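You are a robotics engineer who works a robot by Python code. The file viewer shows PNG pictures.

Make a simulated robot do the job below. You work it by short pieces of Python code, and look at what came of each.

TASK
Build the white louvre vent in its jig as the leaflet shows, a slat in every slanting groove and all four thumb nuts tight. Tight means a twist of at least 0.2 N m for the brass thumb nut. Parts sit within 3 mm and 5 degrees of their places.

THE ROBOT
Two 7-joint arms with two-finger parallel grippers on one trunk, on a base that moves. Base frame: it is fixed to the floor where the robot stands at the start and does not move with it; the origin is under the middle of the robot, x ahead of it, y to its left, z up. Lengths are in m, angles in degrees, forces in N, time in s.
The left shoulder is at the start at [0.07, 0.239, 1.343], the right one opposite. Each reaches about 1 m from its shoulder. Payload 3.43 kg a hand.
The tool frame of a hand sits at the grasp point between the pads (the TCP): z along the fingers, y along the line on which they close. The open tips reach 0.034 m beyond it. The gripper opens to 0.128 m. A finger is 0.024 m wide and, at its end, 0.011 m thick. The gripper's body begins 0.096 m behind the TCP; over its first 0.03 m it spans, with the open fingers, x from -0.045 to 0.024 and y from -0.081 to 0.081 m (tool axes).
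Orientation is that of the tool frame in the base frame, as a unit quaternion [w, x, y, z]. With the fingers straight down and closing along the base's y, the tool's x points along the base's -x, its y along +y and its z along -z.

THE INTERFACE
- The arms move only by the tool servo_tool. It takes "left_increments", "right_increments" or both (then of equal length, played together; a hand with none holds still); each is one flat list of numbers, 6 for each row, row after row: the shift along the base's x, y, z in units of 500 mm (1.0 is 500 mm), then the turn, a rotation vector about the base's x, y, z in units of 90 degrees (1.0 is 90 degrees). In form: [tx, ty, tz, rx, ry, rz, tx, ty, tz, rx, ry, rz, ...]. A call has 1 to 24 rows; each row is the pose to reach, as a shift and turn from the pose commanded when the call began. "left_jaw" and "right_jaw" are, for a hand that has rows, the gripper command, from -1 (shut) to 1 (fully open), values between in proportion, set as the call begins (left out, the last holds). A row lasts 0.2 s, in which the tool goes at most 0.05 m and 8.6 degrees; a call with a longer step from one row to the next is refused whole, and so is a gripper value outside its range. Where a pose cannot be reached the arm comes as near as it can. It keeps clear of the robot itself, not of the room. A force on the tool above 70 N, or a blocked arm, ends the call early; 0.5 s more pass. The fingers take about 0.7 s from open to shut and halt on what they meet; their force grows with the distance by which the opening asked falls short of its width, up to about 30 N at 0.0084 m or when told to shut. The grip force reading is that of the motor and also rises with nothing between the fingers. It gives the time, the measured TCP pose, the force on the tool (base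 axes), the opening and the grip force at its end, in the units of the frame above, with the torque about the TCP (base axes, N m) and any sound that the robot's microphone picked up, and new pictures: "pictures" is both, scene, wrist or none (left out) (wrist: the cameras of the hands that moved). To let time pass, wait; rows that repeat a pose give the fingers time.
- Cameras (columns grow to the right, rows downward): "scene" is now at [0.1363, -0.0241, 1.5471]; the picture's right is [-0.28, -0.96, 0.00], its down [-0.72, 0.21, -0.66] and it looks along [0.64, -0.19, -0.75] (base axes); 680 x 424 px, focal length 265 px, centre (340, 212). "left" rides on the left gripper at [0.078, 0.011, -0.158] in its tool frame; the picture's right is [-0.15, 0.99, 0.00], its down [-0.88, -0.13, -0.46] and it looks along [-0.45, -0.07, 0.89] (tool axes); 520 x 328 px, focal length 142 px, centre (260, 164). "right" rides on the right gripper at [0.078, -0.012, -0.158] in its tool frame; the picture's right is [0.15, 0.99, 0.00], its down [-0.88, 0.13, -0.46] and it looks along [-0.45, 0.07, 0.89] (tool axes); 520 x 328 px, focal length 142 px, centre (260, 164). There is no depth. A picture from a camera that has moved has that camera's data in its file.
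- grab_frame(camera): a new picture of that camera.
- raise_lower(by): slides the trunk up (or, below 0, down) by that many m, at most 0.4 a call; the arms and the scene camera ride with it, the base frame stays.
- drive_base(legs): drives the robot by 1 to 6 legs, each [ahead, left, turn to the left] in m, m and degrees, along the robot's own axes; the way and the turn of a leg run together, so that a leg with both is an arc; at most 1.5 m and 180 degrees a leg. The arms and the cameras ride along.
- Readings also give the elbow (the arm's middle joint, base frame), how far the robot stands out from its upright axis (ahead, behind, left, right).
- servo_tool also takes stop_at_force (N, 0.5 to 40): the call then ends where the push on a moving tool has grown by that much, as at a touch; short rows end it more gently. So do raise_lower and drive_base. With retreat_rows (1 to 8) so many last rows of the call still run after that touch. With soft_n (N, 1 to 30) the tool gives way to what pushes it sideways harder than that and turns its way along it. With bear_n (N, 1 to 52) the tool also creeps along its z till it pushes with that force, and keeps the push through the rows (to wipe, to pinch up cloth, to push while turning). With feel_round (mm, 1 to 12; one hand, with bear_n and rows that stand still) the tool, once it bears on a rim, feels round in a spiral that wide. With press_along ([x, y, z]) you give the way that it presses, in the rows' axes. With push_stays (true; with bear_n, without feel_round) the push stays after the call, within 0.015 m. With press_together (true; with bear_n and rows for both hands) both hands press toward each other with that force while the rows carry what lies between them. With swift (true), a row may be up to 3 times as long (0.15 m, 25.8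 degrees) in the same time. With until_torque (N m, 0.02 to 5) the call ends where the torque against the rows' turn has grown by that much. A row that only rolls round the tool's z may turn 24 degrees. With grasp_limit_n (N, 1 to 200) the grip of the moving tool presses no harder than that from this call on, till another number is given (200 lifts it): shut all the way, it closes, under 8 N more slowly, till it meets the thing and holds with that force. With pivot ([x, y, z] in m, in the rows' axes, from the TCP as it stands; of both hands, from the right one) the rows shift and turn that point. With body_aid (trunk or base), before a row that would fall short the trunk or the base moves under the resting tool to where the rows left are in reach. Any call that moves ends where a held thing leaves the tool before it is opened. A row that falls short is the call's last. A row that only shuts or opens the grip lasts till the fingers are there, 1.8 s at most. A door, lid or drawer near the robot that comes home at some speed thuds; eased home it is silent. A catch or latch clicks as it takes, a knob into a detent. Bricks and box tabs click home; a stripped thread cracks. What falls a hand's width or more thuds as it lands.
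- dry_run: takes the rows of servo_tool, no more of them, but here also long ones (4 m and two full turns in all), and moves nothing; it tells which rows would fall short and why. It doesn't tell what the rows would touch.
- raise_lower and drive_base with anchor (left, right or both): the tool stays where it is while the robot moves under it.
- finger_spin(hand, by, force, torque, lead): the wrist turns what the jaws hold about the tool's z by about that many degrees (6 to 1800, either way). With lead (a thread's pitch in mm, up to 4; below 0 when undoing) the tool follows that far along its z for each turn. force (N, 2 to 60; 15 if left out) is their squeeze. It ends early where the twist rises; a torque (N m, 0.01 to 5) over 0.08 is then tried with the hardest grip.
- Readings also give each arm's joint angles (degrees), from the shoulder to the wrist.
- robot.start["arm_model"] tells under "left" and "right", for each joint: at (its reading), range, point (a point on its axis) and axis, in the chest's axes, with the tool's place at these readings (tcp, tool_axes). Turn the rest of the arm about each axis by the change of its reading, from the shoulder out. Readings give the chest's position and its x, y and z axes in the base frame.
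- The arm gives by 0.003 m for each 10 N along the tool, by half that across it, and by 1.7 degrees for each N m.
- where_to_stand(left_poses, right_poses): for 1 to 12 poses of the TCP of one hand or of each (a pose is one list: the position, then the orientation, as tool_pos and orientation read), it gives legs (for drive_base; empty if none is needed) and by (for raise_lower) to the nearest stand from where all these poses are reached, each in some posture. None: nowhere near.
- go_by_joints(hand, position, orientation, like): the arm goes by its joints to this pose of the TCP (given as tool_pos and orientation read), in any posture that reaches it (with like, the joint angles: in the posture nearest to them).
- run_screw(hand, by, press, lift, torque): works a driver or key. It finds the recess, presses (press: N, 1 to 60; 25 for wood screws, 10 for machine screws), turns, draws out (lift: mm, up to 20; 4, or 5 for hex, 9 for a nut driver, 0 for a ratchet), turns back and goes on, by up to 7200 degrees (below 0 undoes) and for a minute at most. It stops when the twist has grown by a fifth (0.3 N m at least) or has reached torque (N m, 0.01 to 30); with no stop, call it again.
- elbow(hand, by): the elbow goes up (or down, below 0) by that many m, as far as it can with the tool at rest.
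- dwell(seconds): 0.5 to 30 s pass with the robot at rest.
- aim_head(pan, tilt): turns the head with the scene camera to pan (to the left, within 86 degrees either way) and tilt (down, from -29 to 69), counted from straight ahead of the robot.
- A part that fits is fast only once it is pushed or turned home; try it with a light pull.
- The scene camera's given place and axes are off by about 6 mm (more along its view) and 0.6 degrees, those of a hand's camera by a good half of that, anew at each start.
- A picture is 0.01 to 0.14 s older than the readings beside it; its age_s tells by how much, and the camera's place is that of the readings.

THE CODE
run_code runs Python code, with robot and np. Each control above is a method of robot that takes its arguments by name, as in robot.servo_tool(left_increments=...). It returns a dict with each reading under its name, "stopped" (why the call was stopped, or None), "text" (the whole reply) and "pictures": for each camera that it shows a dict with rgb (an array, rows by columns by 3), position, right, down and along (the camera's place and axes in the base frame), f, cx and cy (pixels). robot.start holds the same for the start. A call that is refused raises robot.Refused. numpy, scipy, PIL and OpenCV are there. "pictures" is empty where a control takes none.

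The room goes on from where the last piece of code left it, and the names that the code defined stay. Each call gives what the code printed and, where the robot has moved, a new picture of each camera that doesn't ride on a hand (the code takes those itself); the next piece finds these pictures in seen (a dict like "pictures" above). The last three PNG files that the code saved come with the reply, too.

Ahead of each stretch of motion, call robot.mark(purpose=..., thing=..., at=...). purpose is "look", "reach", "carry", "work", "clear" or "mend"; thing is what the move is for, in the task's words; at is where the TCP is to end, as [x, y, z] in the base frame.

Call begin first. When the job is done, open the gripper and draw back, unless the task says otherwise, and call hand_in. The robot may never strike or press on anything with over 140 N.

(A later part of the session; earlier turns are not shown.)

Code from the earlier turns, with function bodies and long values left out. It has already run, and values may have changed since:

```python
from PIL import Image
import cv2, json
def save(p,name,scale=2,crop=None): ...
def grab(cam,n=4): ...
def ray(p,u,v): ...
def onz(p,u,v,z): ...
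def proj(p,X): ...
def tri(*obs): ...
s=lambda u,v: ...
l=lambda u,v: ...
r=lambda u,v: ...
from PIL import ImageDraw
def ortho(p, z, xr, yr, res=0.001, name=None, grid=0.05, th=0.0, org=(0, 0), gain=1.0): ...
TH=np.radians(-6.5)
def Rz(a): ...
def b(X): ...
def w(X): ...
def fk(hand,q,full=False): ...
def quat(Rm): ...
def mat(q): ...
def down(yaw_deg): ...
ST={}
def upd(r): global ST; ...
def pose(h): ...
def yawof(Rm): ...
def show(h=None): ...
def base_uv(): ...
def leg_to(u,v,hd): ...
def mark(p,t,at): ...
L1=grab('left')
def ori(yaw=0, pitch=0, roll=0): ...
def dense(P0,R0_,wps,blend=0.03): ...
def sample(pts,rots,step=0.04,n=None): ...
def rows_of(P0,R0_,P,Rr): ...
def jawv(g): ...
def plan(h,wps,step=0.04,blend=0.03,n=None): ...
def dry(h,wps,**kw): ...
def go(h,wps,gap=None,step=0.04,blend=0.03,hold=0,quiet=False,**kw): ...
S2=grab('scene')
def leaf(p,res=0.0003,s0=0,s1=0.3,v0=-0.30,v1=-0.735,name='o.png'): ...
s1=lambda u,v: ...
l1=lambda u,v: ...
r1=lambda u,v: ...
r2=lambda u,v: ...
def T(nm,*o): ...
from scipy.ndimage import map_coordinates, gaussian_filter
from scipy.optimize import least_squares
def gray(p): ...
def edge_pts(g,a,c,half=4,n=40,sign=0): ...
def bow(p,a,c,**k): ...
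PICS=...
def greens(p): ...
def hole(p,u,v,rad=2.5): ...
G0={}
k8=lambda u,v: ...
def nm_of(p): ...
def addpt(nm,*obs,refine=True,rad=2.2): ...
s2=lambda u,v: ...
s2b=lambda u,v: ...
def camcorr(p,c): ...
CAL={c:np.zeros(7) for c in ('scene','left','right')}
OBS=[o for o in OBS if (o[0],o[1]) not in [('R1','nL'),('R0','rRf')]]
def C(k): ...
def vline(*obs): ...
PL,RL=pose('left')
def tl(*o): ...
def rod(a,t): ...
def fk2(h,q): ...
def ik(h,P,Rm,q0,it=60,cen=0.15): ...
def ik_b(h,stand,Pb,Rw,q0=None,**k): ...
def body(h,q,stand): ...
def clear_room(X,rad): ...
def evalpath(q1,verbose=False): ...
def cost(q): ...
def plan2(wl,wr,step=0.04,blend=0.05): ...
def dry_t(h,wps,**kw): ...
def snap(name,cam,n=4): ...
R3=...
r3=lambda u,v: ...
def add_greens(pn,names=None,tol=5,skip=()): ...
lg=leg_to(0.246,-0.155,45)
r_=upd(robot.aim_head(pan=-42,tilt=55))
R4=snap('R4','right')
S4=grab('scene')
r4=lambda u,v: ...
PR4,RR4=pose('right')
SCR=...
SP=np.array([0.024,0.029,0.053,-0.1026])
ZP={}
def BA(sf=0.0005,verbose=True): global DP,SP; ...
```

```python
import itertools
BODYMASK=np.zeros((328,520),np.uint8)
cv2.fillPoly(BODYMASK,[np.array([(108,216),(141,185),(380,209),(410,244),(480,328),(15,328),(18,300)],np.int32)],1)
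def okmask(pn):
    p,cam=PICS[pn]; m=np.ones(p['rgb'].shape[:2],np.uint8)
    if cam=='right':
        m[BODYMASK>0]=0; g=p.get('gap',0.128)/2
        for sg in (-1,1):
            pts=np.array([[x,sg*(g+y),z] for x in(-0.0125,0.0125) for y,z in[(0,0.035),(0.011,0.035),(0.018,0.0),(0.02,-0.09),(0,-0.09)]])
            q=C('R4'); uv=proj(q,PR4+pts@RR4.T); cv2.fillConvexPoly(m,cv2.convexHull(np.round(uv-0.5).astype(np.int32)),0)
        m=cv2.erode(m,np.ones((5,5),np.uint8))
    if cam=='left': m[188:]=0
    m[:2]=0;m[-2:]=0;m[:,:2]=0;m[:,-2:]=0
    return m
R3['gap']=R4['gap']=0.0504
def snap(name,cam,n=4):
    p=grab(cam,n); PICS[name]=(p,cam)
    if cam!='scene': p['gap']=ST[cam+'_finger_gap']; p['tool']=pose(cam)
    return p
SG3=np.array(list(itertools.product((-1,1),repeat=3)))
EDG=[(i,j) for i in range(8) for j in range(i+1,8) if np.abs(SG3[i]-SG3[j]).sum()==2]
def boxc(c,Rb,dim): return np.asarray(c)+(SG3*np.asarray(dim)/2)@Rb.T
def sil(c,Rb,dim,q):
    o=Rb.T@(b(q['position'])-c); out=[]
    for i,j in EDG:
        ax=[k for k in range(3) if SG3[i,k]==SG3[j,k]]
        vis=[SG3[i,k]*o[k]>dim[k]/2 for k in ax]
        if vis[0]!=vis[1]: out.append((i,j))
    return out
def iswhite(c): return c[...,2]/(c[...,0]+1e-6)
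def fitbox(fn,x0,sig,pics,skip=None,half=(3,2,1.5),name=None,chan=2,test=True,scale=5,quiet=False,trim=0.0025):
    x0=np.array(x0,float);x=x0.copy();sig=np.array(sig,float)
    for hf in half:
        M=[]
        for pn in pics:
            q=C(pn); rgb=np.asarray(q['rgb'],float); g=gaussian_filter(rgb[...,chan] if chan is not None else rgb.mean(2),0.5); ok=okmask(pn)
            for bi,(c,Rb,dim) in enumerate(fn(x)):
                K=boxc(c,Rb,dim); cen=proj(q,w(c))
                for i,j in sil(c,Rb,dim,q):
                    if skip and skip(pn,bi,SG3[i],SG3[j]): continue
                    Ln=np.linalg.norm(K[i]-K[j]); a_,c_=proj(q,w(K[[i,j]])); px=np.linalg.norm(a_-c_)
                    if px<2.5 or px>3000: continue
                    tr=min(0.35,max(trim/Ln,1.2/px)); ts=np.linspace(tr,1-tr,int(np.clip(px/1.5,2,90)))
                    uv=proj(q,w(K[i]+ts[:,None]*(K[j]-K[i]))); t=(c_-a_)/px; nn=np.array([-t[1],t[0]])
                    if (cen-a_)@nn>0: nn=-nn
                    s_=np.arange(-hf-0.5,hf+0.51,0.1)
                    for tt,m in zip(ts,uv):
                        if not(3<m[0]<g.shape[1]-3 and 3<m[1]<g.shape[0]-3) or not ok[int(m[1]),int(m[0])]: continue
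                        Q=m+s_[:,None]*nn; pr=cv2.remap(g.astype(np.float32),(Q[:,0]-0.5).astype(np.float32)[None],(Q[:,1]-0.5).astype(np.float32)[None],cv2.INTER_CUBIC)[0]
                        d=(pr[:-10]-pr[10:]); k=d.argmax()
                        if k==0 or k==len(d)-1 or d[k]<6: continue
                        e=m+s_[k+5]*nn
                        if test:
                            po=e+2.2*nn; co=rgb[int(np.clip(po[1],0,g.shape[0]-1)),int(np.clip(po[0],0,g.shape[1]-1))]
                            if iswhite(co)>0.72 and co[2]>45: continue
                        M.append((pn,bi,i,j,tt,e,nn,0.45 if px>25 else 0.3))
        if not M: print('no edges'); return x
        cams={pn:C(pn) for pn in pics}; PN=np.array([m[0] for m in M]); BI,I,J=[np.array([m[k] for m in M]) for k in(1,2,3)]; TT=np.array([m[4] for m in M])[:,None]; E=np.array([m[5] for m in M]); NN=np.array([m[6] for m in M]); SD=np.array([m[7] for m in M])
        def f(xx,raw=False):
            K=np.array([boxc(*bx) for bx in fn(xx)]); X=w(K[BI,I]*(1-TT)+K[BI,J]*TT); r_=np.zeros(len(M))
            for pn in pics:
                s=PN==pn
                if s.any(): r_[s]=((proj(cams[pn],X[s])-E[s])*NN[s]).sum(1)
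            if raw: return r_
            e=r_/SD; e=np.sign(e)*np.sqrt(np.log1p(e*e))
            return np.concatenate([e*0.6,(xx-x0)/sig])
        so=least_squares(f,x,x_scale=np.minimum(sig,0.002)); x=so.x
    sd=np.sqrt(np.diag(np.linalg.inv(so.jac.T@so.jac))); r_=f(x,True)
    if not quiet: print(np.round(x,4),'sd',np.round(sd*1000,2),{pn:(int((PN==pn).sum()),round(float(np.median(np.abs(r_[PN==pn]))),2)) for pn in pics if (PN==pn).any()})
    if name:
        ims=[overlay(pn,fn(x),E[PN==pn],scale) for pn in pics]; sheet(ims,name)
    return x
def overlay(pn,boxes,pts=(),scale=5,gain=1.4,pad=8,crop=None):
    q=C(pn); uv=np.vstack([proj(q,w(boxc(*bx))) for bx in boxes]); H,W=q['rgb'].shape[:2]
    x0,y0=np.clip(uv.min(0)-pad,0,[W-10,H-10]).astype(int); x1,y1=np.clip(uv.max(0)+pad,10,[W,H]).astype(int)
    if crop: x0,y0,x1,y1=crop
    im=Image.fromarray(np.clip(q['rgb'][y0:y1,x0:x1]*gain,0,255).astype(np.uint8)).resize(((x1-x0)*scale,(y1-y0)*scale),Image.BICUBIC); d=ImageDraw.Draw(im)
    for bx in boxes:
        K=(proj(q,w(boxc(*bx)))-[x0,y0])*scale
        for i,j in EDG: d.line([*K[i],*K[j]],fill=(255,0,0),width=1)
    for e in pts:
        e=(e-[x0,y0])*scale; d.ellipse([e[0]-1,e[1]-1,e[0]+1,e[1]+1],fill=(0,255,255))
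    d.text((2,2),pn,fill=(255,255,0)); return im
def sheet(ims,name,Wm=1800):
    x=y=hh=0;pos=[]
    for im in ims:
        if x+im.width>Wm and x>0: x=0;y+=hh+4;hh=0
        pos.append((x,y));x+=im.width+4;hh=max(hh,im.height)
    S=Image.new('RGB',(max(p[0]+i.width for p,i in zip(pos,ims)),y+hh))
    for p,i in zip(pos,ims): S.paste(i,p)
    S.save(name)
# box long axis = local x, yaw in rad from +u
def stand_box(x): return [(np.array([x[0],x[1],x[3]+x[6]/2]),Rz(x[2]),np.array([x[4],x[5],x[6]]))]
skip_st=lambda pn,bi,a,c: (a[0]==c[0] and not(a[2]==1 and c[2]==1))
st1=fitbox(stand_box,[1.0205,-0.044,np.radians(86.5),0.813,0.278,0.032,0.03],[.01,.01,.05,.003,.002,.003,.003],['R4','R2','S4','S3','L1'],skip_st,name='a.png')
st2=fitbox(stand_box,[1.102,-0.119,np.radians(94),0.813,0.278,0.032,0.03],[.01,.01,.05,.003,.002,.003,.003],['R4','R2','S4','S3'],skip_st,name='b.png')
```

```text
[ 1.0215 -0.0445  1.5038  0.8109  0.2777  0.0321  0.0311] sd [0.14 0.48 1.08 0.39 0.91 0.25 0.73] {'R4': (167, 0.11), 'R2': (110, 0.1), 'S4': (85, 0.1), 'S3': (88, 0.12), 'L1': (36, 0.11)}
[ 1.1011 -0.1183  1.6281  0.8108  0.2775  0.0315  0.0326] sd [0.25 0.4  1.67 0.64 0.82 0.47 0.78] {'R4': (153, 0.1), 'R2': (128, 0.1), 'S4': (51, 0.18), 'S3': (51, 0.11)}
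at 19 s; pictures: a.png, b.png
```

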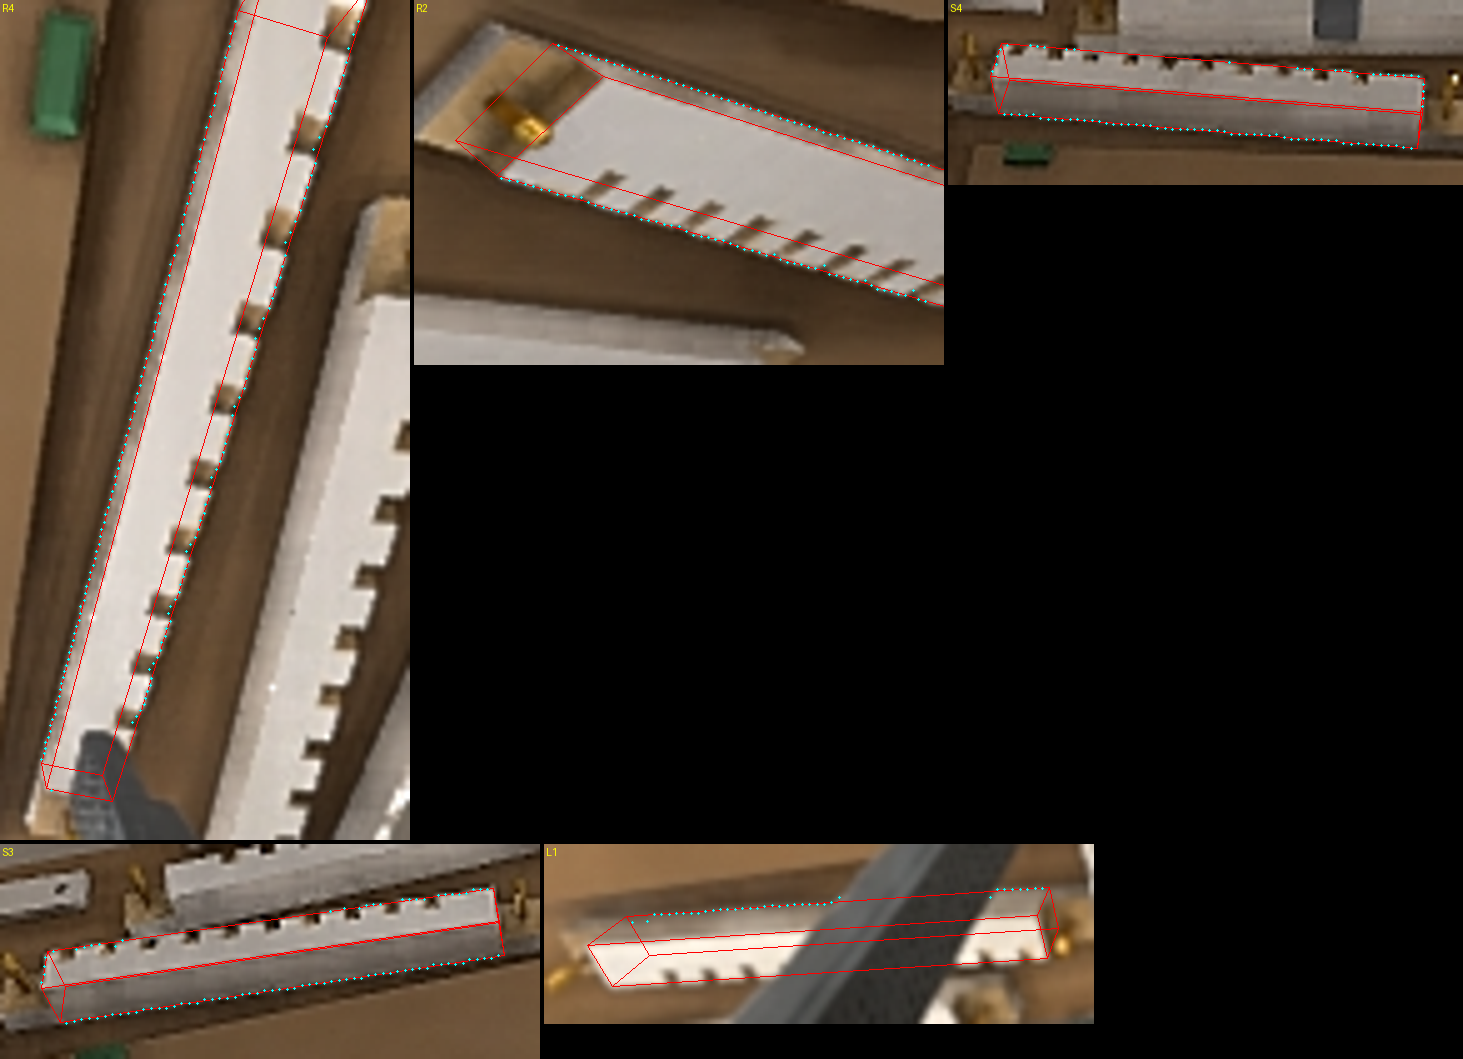

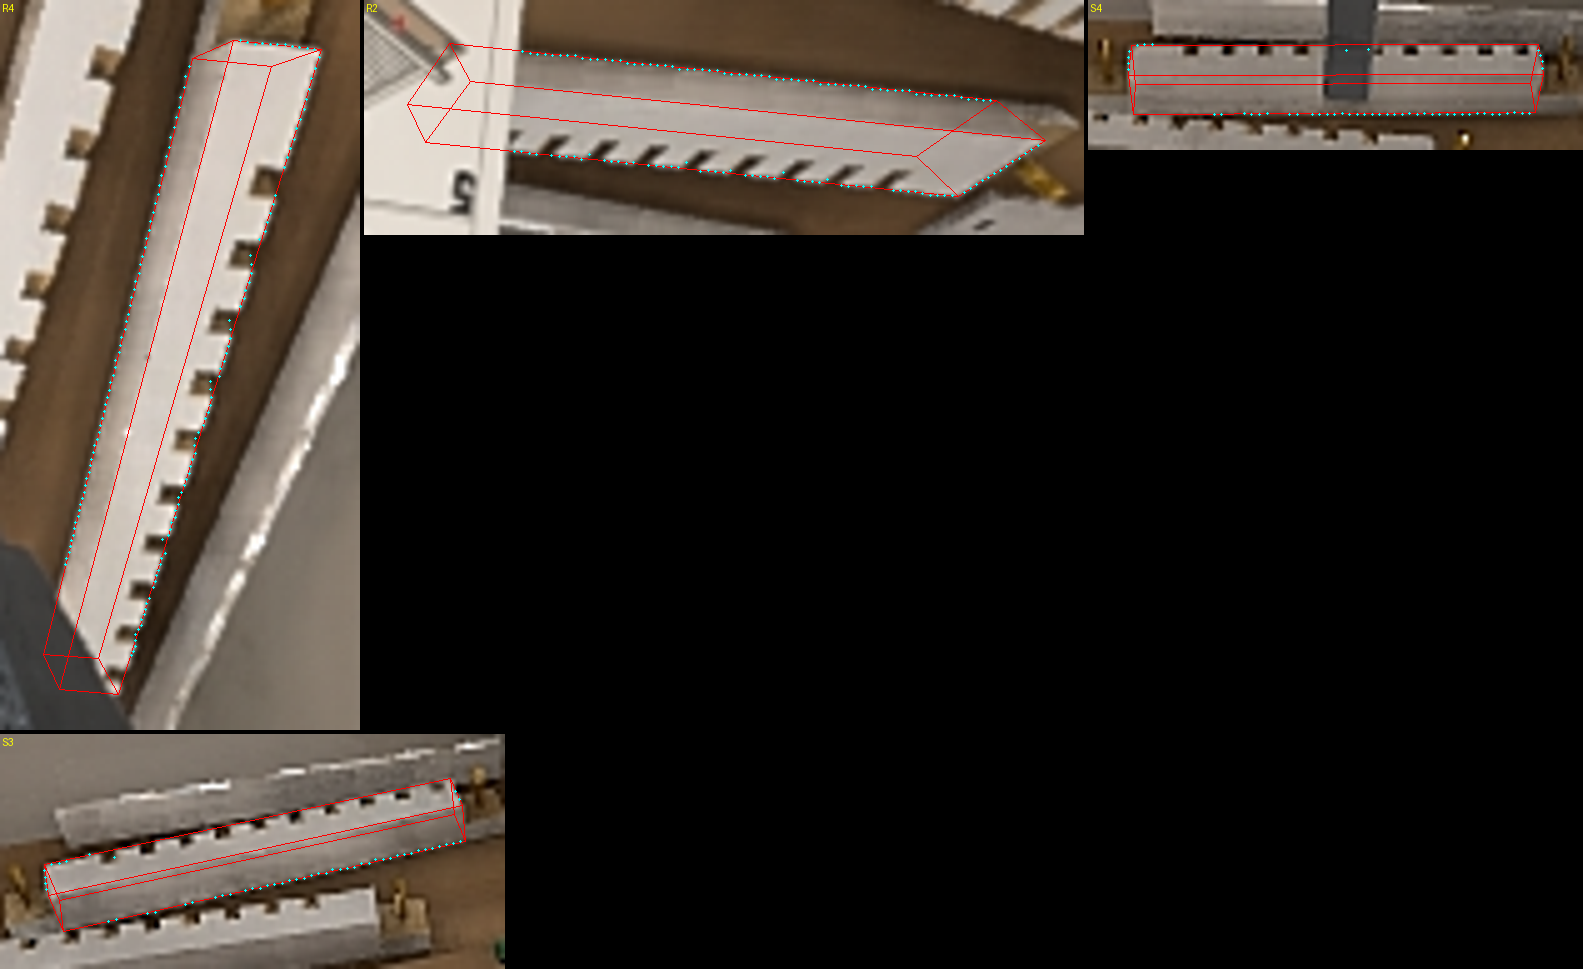

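```python
def jig_boxes(x):
    u,v,yaw,z,hs,oi,oo,oe,us,wi,wo,hi,ho,ls,le=x; Rb=Rz(yaw); c=np.array([u,v,0]); out=[]
    for sv in(1,-1):
        for su in(1,-1):
            out.append((c+Rb@[su*us,sv*(hs-oi),0]+[0,0,z+hi/2],Rb,np.array([ls,wi,hi])))
            out.append((c+Rb@[su*us,sv*(hs+oo),0]+[0,0,z+ho/2],Rb,np.array([ls,wo,ho])))
            out.append((c+Rb@[su*oe,sv*hs,0]+[0,0,z+ho/2],Rb,np.array([wo,le,ho])))
    return out
# greenness copies of the pictures
def greenpic(pn):
    p,cam=PICS[pn]; q=dict(p); a=np.asarray(p['rgb'],float); g=np.clip((a[...,1]-a[...,0])*2+100,0,255); q['rgb']=np.stack([g]*3,-1); PICS[pn+'g']=(q,cam); DP[pn+'g']=DP.get(pn,np.zeros(6)); return pn+'g'
gp=[greenpic(k) for k in ['R1','R3','R4','L1','L3','S3','S4']]
JG=fitbox(jig_boxes,[0.780,-0.101,0.004,0.825,0.164,0.024,0.0245,0.178,0.105,0.012,0.012,0.004,0.009,0.05,0.028],[.005]*2+[.02,.005]+[.004]*11,gp,test=False,half=(2,1.5,1.2),trim=0.002)
print(np.degrees(JG[2]))
sheet([overlay('R1',jig_boxes(JG),scale=10,crop=(225,28,290,118)),overlay('R4',jig_boxes(JG),scale=10,crop=(205,0,295,45)),overlay('R3',jig_boxes(JG),scale=10,crop=(45,0,120,50))],'a.png')
```

```text
[ 0.7808 -0.1011  0.0033  0.8288  0.1636  0.024   0.0242  0.1783  0.1048  0.0152  0.0147  0.0006  0.0051  0.0492  0.0272] sd [0.07 0.05 0.28 0.12 0.11 0.13 0.13 0.09 0.09 0.17 0.15 0.23 0.21 0.18 0.23] {'R1g': (334, 0.18), 'R3g': (87, 0.28), 'R4g': (215, 0.29), 'L1g': (329, 0.2), 'L3g': (273, 0.2), 'S3g': (297, 0.11), 'S4g': (237, 0.11)}
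0.19024117336862764
at 19 s; pictures: a.png
```

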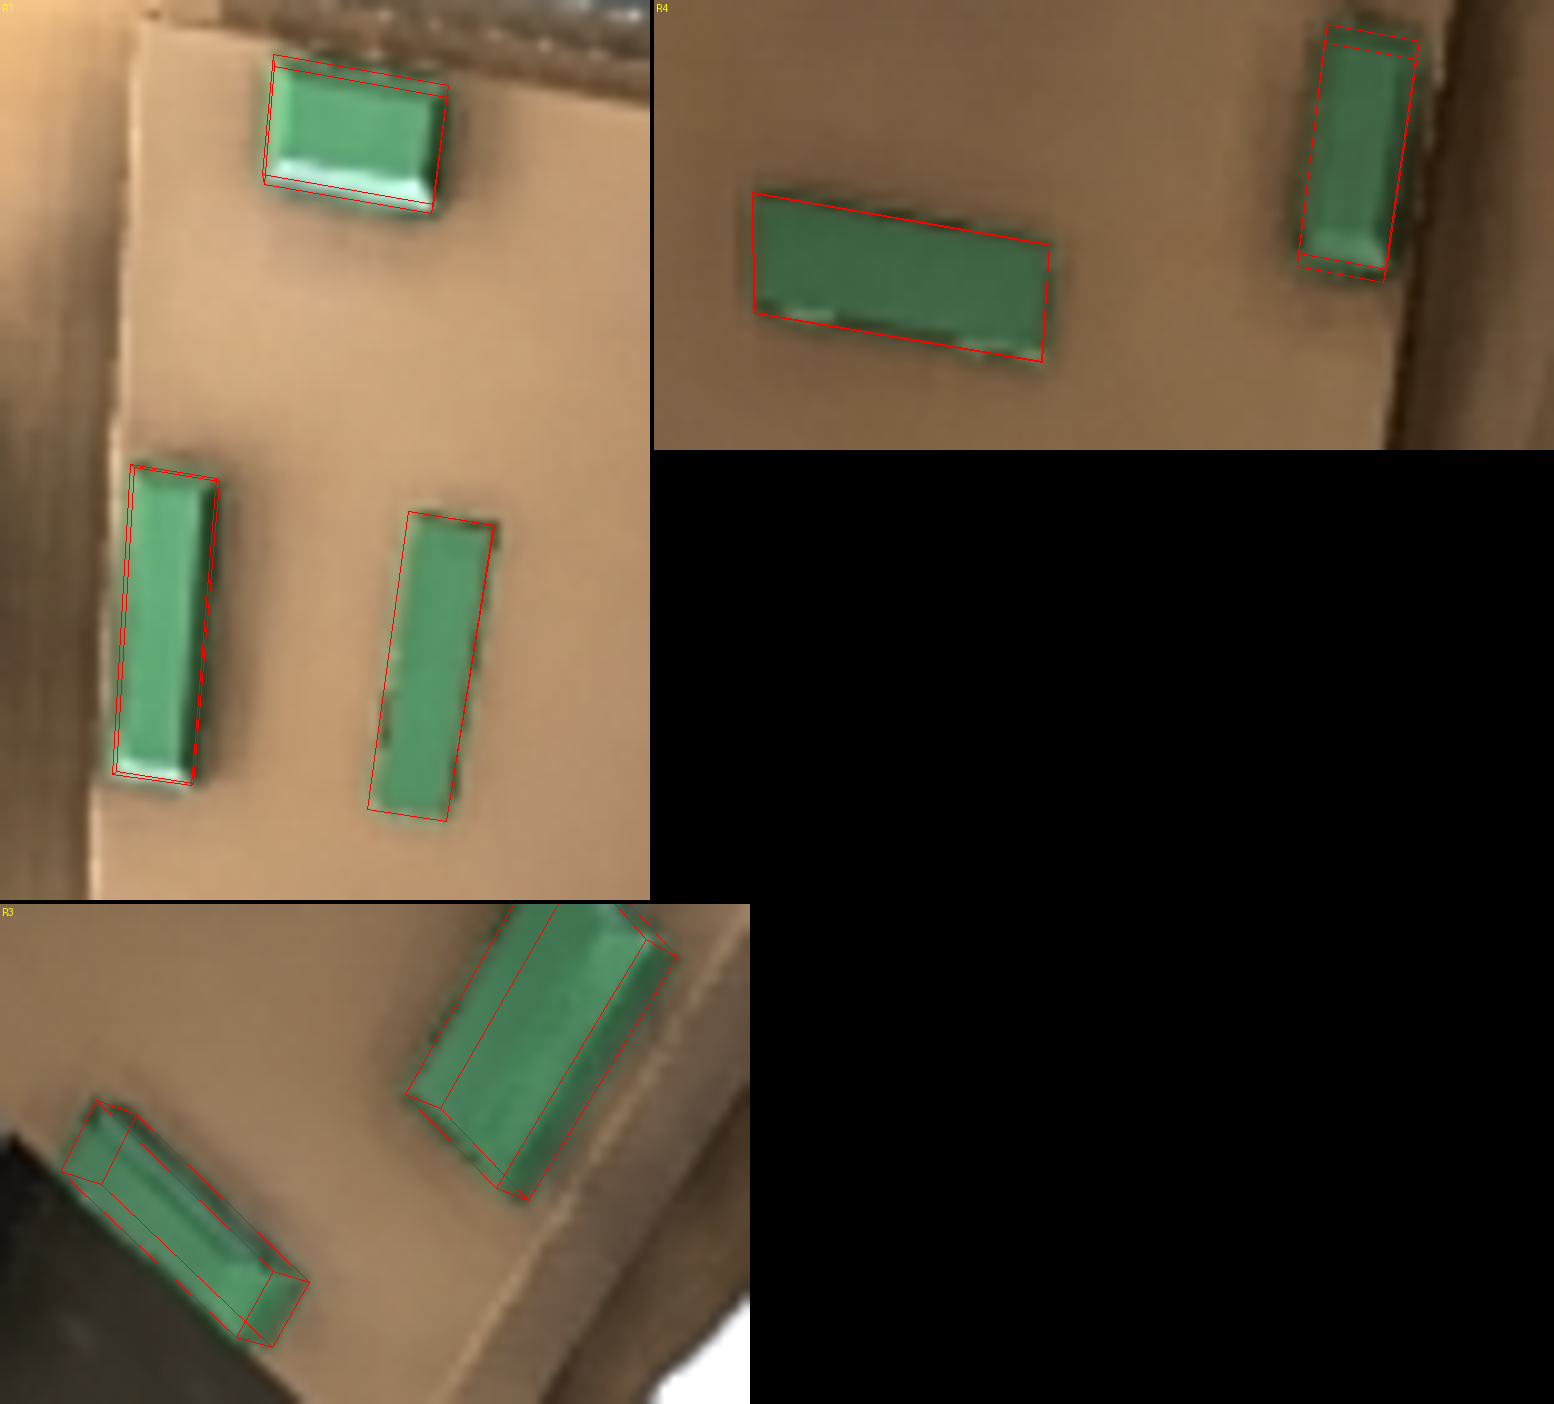

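```python
ZT=0.811
yaw1=np.degrees(st1[2])-180
mark('reach','stile',[st1[0],st1[1],0.856])
go('right',[([st1[0],st1[1],0.95],ori(yaw1)),([st1[0],st1[1],0.895],None)],gap=0.050,blend=0.04)
R5=snap('R5','right'); DP['R5']=np.zeros(6)
print(st1); st1b=fitbox(stand_box,st1,[.01,.01,.05,.0003,.0003,.0003,.0003],['R5'],skip_st,name='a.png')
save(np.clip(R5['rgb']*1.2,0,255),'r.png',3,(0,0,520,230))
```

```text
["right joints allow a turn about the tool's z of: [180.0, -150.0]"]
right uvz [ 1.0199 -0.0456  0.8938] ypr [-94.05   0.    -0.  ] F [-0.3  0.4  0.3] M [ 0.03 -0.03  0.  ] gap 0.0504 gf 0.0 q [83.7, 59.0, -94.9, 86.4, -92.8, 79.4, -13.5] elb [ 0.89 -0.35  1.2 ] stop None
[ 1.0215 -0.0445  1.5038  0.8109  0.2777  0.0321  0.0311]
[ 1.0231 -0.0446  1.5112  0.8109  0.2777  0.0321  0.0311] sd [0.7  9.98 5.61 0.3  0.3  0.3  0.3 ] {'R5': (18, 0.15)}
at 21 s; pictures: scene, a.png, r.png
```

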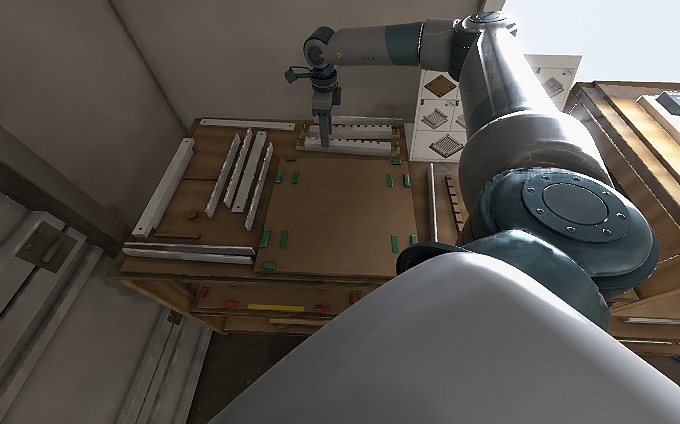

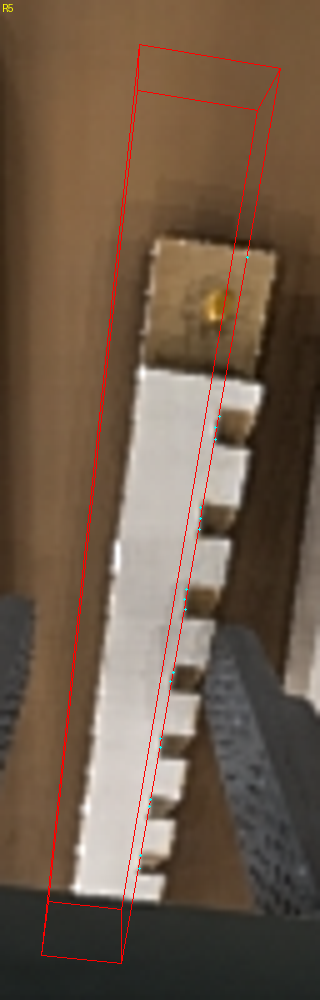

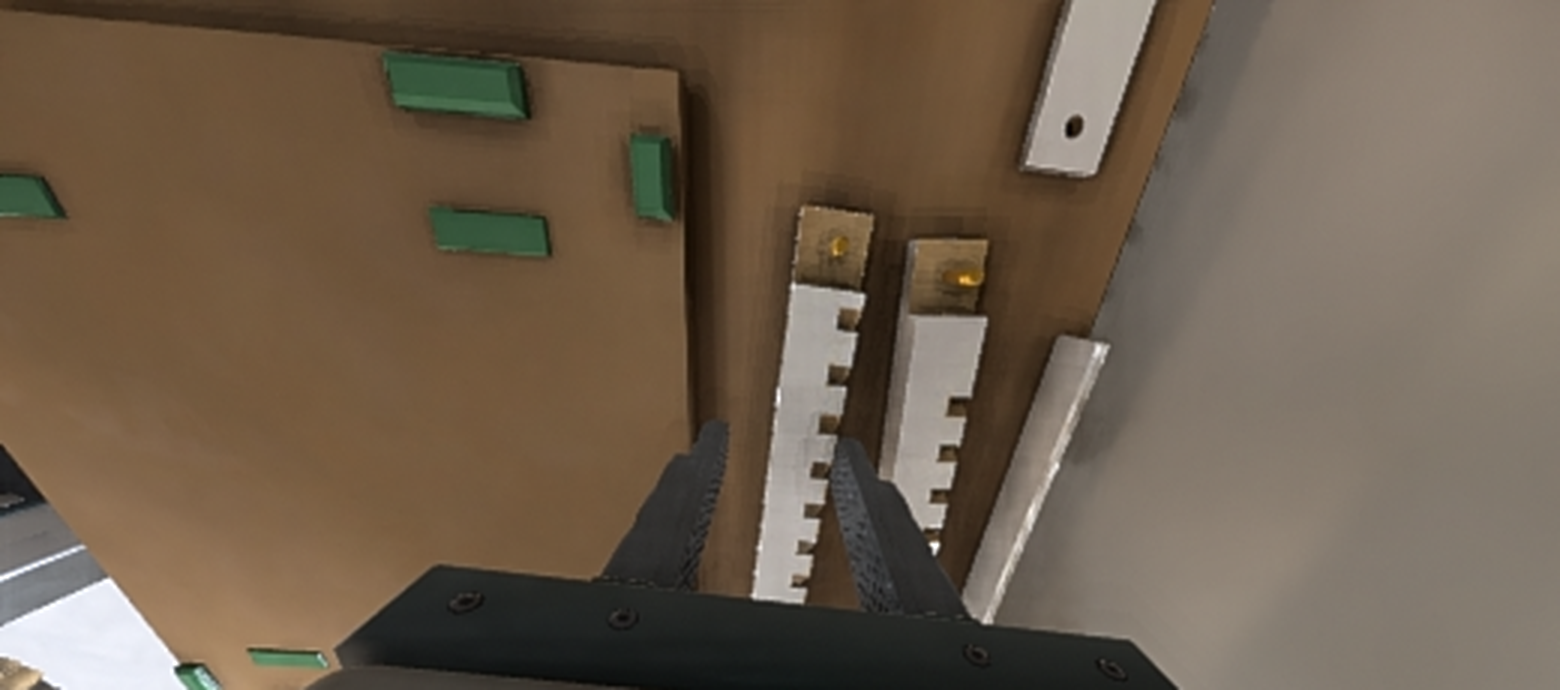

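```python
S5=snap('S5','scene'); DP['S5']=np.zeros(6); R5=snap('R5','right')
A_=np.clip(S4['rgb']*1.6,0,255)[100:290,110:480];B_=np.clip(S5['rgb']*1.6,0,255)[100:290,110:480]
save(np.vstack([A_,B_]),'a.png',4)
c5=C('R5'); print(b(onz(c5,792/3,283/3,0.842)),b(onz(c5,865/3,293/3,0.842)),b(onz(c5,754/3,595/3,0.842)))
```

```text
[1.0207 0.0307 0.842 ] [1.0534 0.0289 0.842 ] [ 1.0113 -0.1462  0.842 ]
at 21 s; pictures: a.png
```

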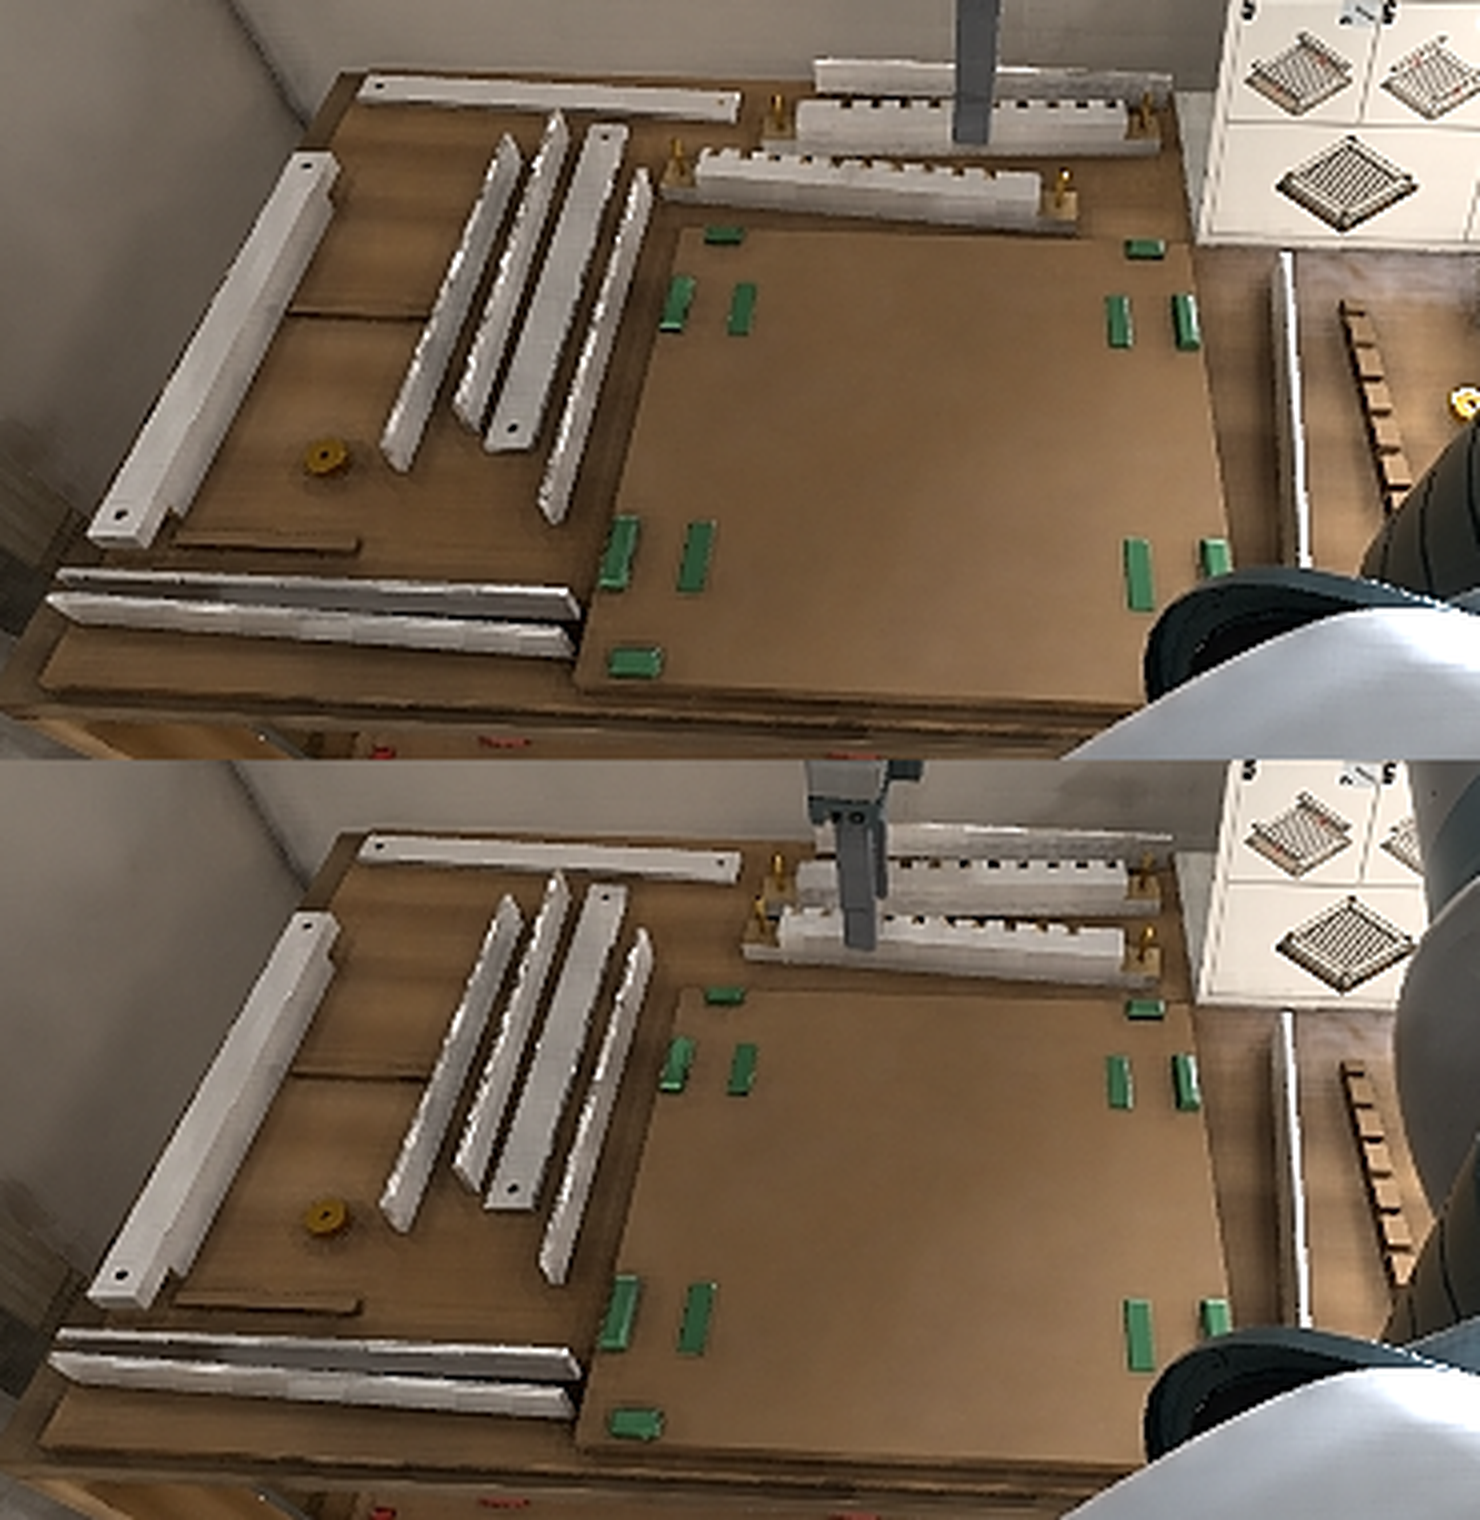

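```python
add_greens('R5',['eFL','oFL','iFL']); add_greens('S5',skip=('eNR','oNR')); addpt('sBr',(R5,1073/3,126/3),rad=4.5)
BA(verbose=False)
x=st1.copy(); x[:3]=[1.0297,-0.109,np.radians(87)]
st1=fitbox(stand_box,x,[.01,.01,.05,.001,.001,.001,.001],['R5','S5'],skip_st,name='a.png')
st2=fitbox(stand_box,st2,[.01,.01,.05,.001,.001,.001,.001],['R5','R4','R2','S4','S3'],skip_st)
print(np.degrees(st1[2]))
```

```text
R5 eFL [217.1  58.9 350. ] [ 0.  -2.9]
R5 oFL [152.   28.6 838. ] [-1.1 -3.7]
R5 iFL [163.4  77.4 502. ] [-0.5 -2.1]
S5 eFL [291.2 158.9  33. ] [-0.1  0.1]
S5 eFR [396.2 162.2  30. ] [-0.2 -0.1]
S5 eNL [268.9 265.9  83. ] [-0.1  0.2]
S5 oFL [279.4 176.2  71. ] [-0.3  0. ]
S5 oFR [406.4 180.9  60. ] [-0.   0.2]
S5 oNL [264.9 238.7 117. ] [-0.2  0.3]
S5 iFL [295.7 177.4  64. ] [-0.1  0.1]
S5 iFR [389.7 180.7  60. ] [-0.2  0.1]
S5 iNL [284.1 239.6 101. ] [-0.1  0.1]
S5 iNR [394.9 244.1 106. ] [-0.1  0.1]
scene [ 2.  -0.1 -3.4] [-0.33  0.03 -0.11] sd [1.1 1.4 1.2] [0.08 0.07 0.06]
left [ 1.  -4.8 -6.9] [-0.07  0.12  0.09] sd [0.2 0.9 1.3] [0.09 0.07 0.07]
right [0.7 1.4 3.9] [ 0.19 -0.26  0.3 ] sd [0.2 0.9 1.3] [0.08 0.06 0.06]
cost 85.8 rms 0.212 SP [ 0.0241  0.0292  0.0532 -0.1044] [[0.0, -0.1, -0.1, -0.1, 0.1, 0.2, 0.2, 0.1], [-0.1, 0.0, 0.1, -0.3, -0.1, -0.1, -0.2, 0.3], [0.3, 0.1, -0.1, -0.0, 0.1, 0.1, 0.1, 0.2]]
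[('S2', 'st1R', [0.1, 0.7]), ('S2', 'st1L', [-0.1, 0.9]), ('L3', 'eFL', [0.9, -0.2]), ('R4', 's2c1', [0.9, 0.6]), ('R4', 's1c1', [1.8, -0.0]), ('R5', 'oFL', [0.0, 0.7])]
[ 1.0293 -0.1108  1.5138  0.8109  0.2777  0.0323  0.031 ] sd [0.24 0.63 2.46 0.47 0.81 0.32 0.79] {'R5': (97, 0.12), 'S5': (76, 0.19)}
[ 1.1017 -0.118   1.6271  0.8105  0.2775  0.0317  0.0327] sd [0.22 0.35 1.46 0.47 0.66 0.32 0.55] {'R5': (56, 0.17), 'R4': (150, 0.11), 'R2': (128, 0.11), 'S4': (51, 0.1), 'S3': (50, 0.1)}
86.73153033882366
at 21 s; pictures: a.png
```

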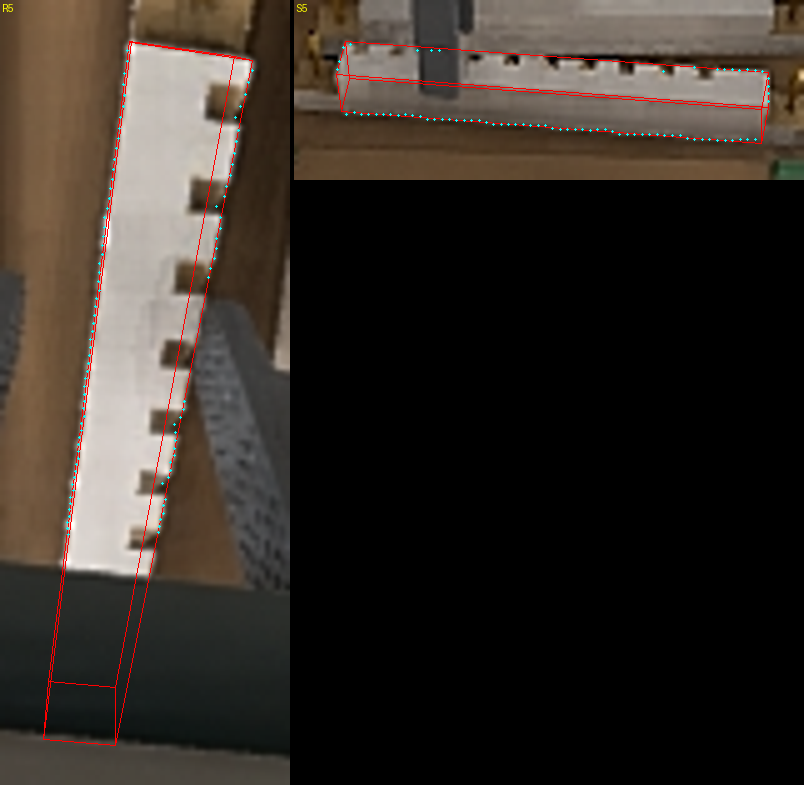

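```python
yaw1=np.degrees(st1[2])-180
mark('reach','stile',[st1[0],st1[1],0.856])
go('right',[([st1[0],st1[1],0.895],ori(yaw1)),([st1[0],st1[1],0.856],None)],blend=0.015,step=0.025)
R6=snap('R6','right'); DP['R6']=np.zeros(6)
st1b=fitbox(stand_box,st1,[.01,.01,.05,.0003,.0003,.0003,.0003],['R6'],skip_st,name='a.png')
save(np.clip(R6['rgb']*1.2,0,255),'r.png',3,(0,0,520,230))
```

```text
["right joints allow a turn about the tool's z of: [190.0, -150.0]"]
right uvz [ 1.0287 -0.1106  0.8561] ypr [-92.99   0.     0.16] F [-0.4  0.5  0.8] M [0.02 0.02 0.01] gap 0.0504 gf 0.0 q [79.3, 65.3, -95.0, 87.7, -94.1, 74.9, -19.1] elb [ 0.87 -0.4   1.18] stop None
[ 1.0286 -0.111   1.5137  0.8109  0.2777  0.0322  0.031 ] sd [0.13 0.24 1.57 0.3  0.3  0.16 0.3 ] {'R6': (151, 0.11)}
at 23 s; pictures: scene, a.png, r.png
```

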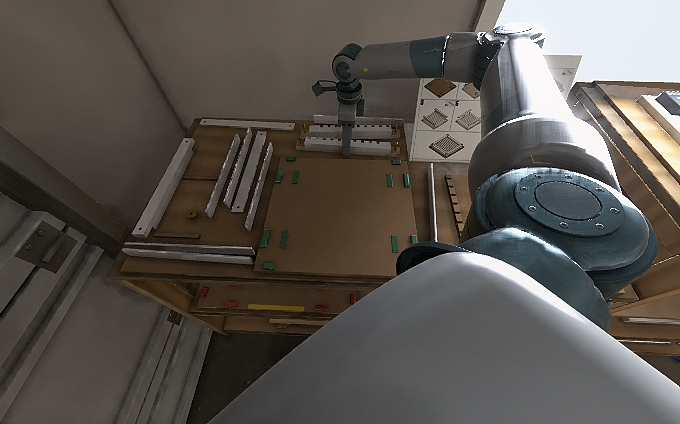

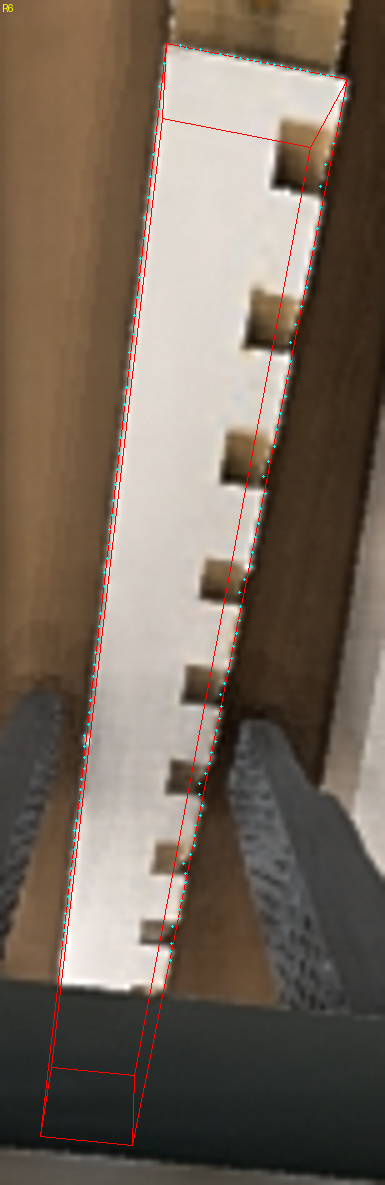

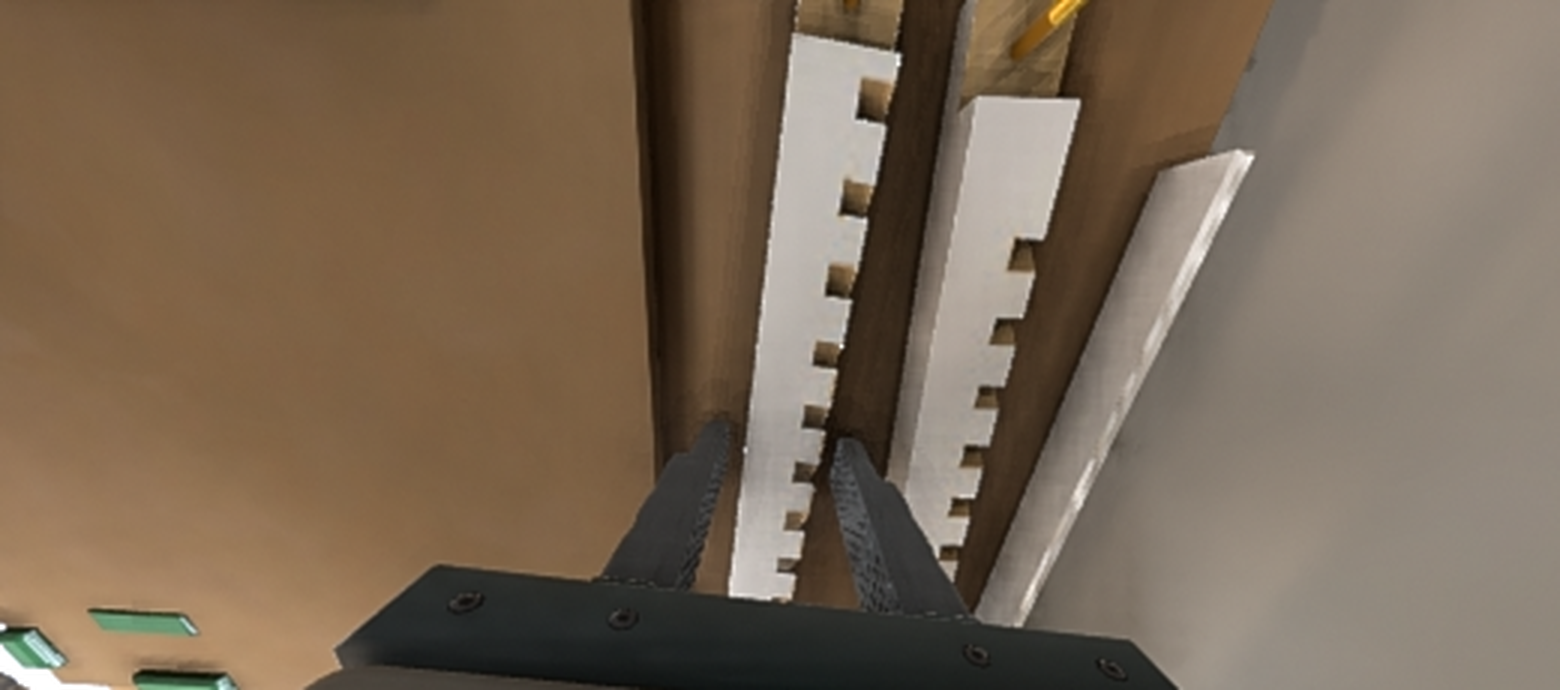

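```python
def grip(h,gap,**kw):
    r_=upd(robot.servo_tool(**{h+'_increments':[0.0]*6,h+'_jaw':jawv(gap)},**kw)); 
    if r_['stopped']: print('STOPPED',r_['stopped'])
    return r_
def ortho_b(pn,z,ur,vr,res=0.0002,name=None,grid=0.01,gain=1.3,org=(0,0),yaw=0):
    o=w([org[0],org[1],0]); return ortho(C(pn),z,ur,vr,res,name,grid,th=TH+yaw,org=o[:2],gain=gain)
ortho_b('R6',0.842,(-0.10,0.15),(-0.03,0.03),0.00015,'a.png',org=st1b[:2],yaw=st1b[2])
JU,JV,JY=0.7808,-0.1011,0.19; HS=0.1638
def J(du,dv,z): p=Rz(np.radians(JY))@[du,dv,0]; return np.array([JU+p[0],JV+p[1],z])
mark('reach','stile',[st1[0],st1[1],0.856])
grip('right',0); show('right')
Pg,Rg=pose('right'); R7=snap('R7','right'); DP['R7']=np.zeros(6)
st1c=fitbox(stand_box,st1b,[.01,.01,.05,.0003,.0003,.0003,.0003],['R7'],skip_st)
tgt=J(0,HS,0.895)
wps=[([1.02,-0.11,0.93],None),([0.90,-0.03,0.94],ori(-135)),(J(0,HS,0.93),ori(180+JY)),(tgt,None)]
print(dry_t('right',wps))
mark('carry','stile',J(0,HS,0.873))
go('right',wps,blend=0.03)
R8=snap('R8','right'); DP['R8']=np.zeros(6); save(np.clip(R8['rgb']*1.2,0,255),'r.png',3,(0,0,520,230))
```

```text
right uvz [ 1.029  -0.1106  0.8561] ypr [-92.99   0.     0.16] F [ 0.3 -0.6  1.7] M [-0.01 -0.04 -0.03] gap 0.0317 gf 29.9 q [79.3, 65.3, -95.0, 87.6, -94.1, 74.9, -19.1] elb [ 0.87 -0.4   1.18] stop None
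[ 1.0297 -0.1111  1.5148  0.8109  0.2777  0.0321  0.031 ] sd [0.2  0.24 2.18 0.3  0.3  0.18 0.3 ] {'R7': (108, 0.11)}
every row is in reach
["right joints allow a turn about the tool's z of: [60.0, -280.0]"]
right uvz [0.7842 0.0655 0.8952] ypr [-179.69    0.44   -0.26] F [-0.9  0.3 -2.7] M [ 0.   -0.03 -0.02] gap 0.0317 gf 29.4 q [82.7, 45.6, -94.7, 114.7, -98.6, 83.2, 114.3] elb [ 0.89 -0.25  1.18] stop None
at 29 s; pictures: scene, a.png, r.png
```

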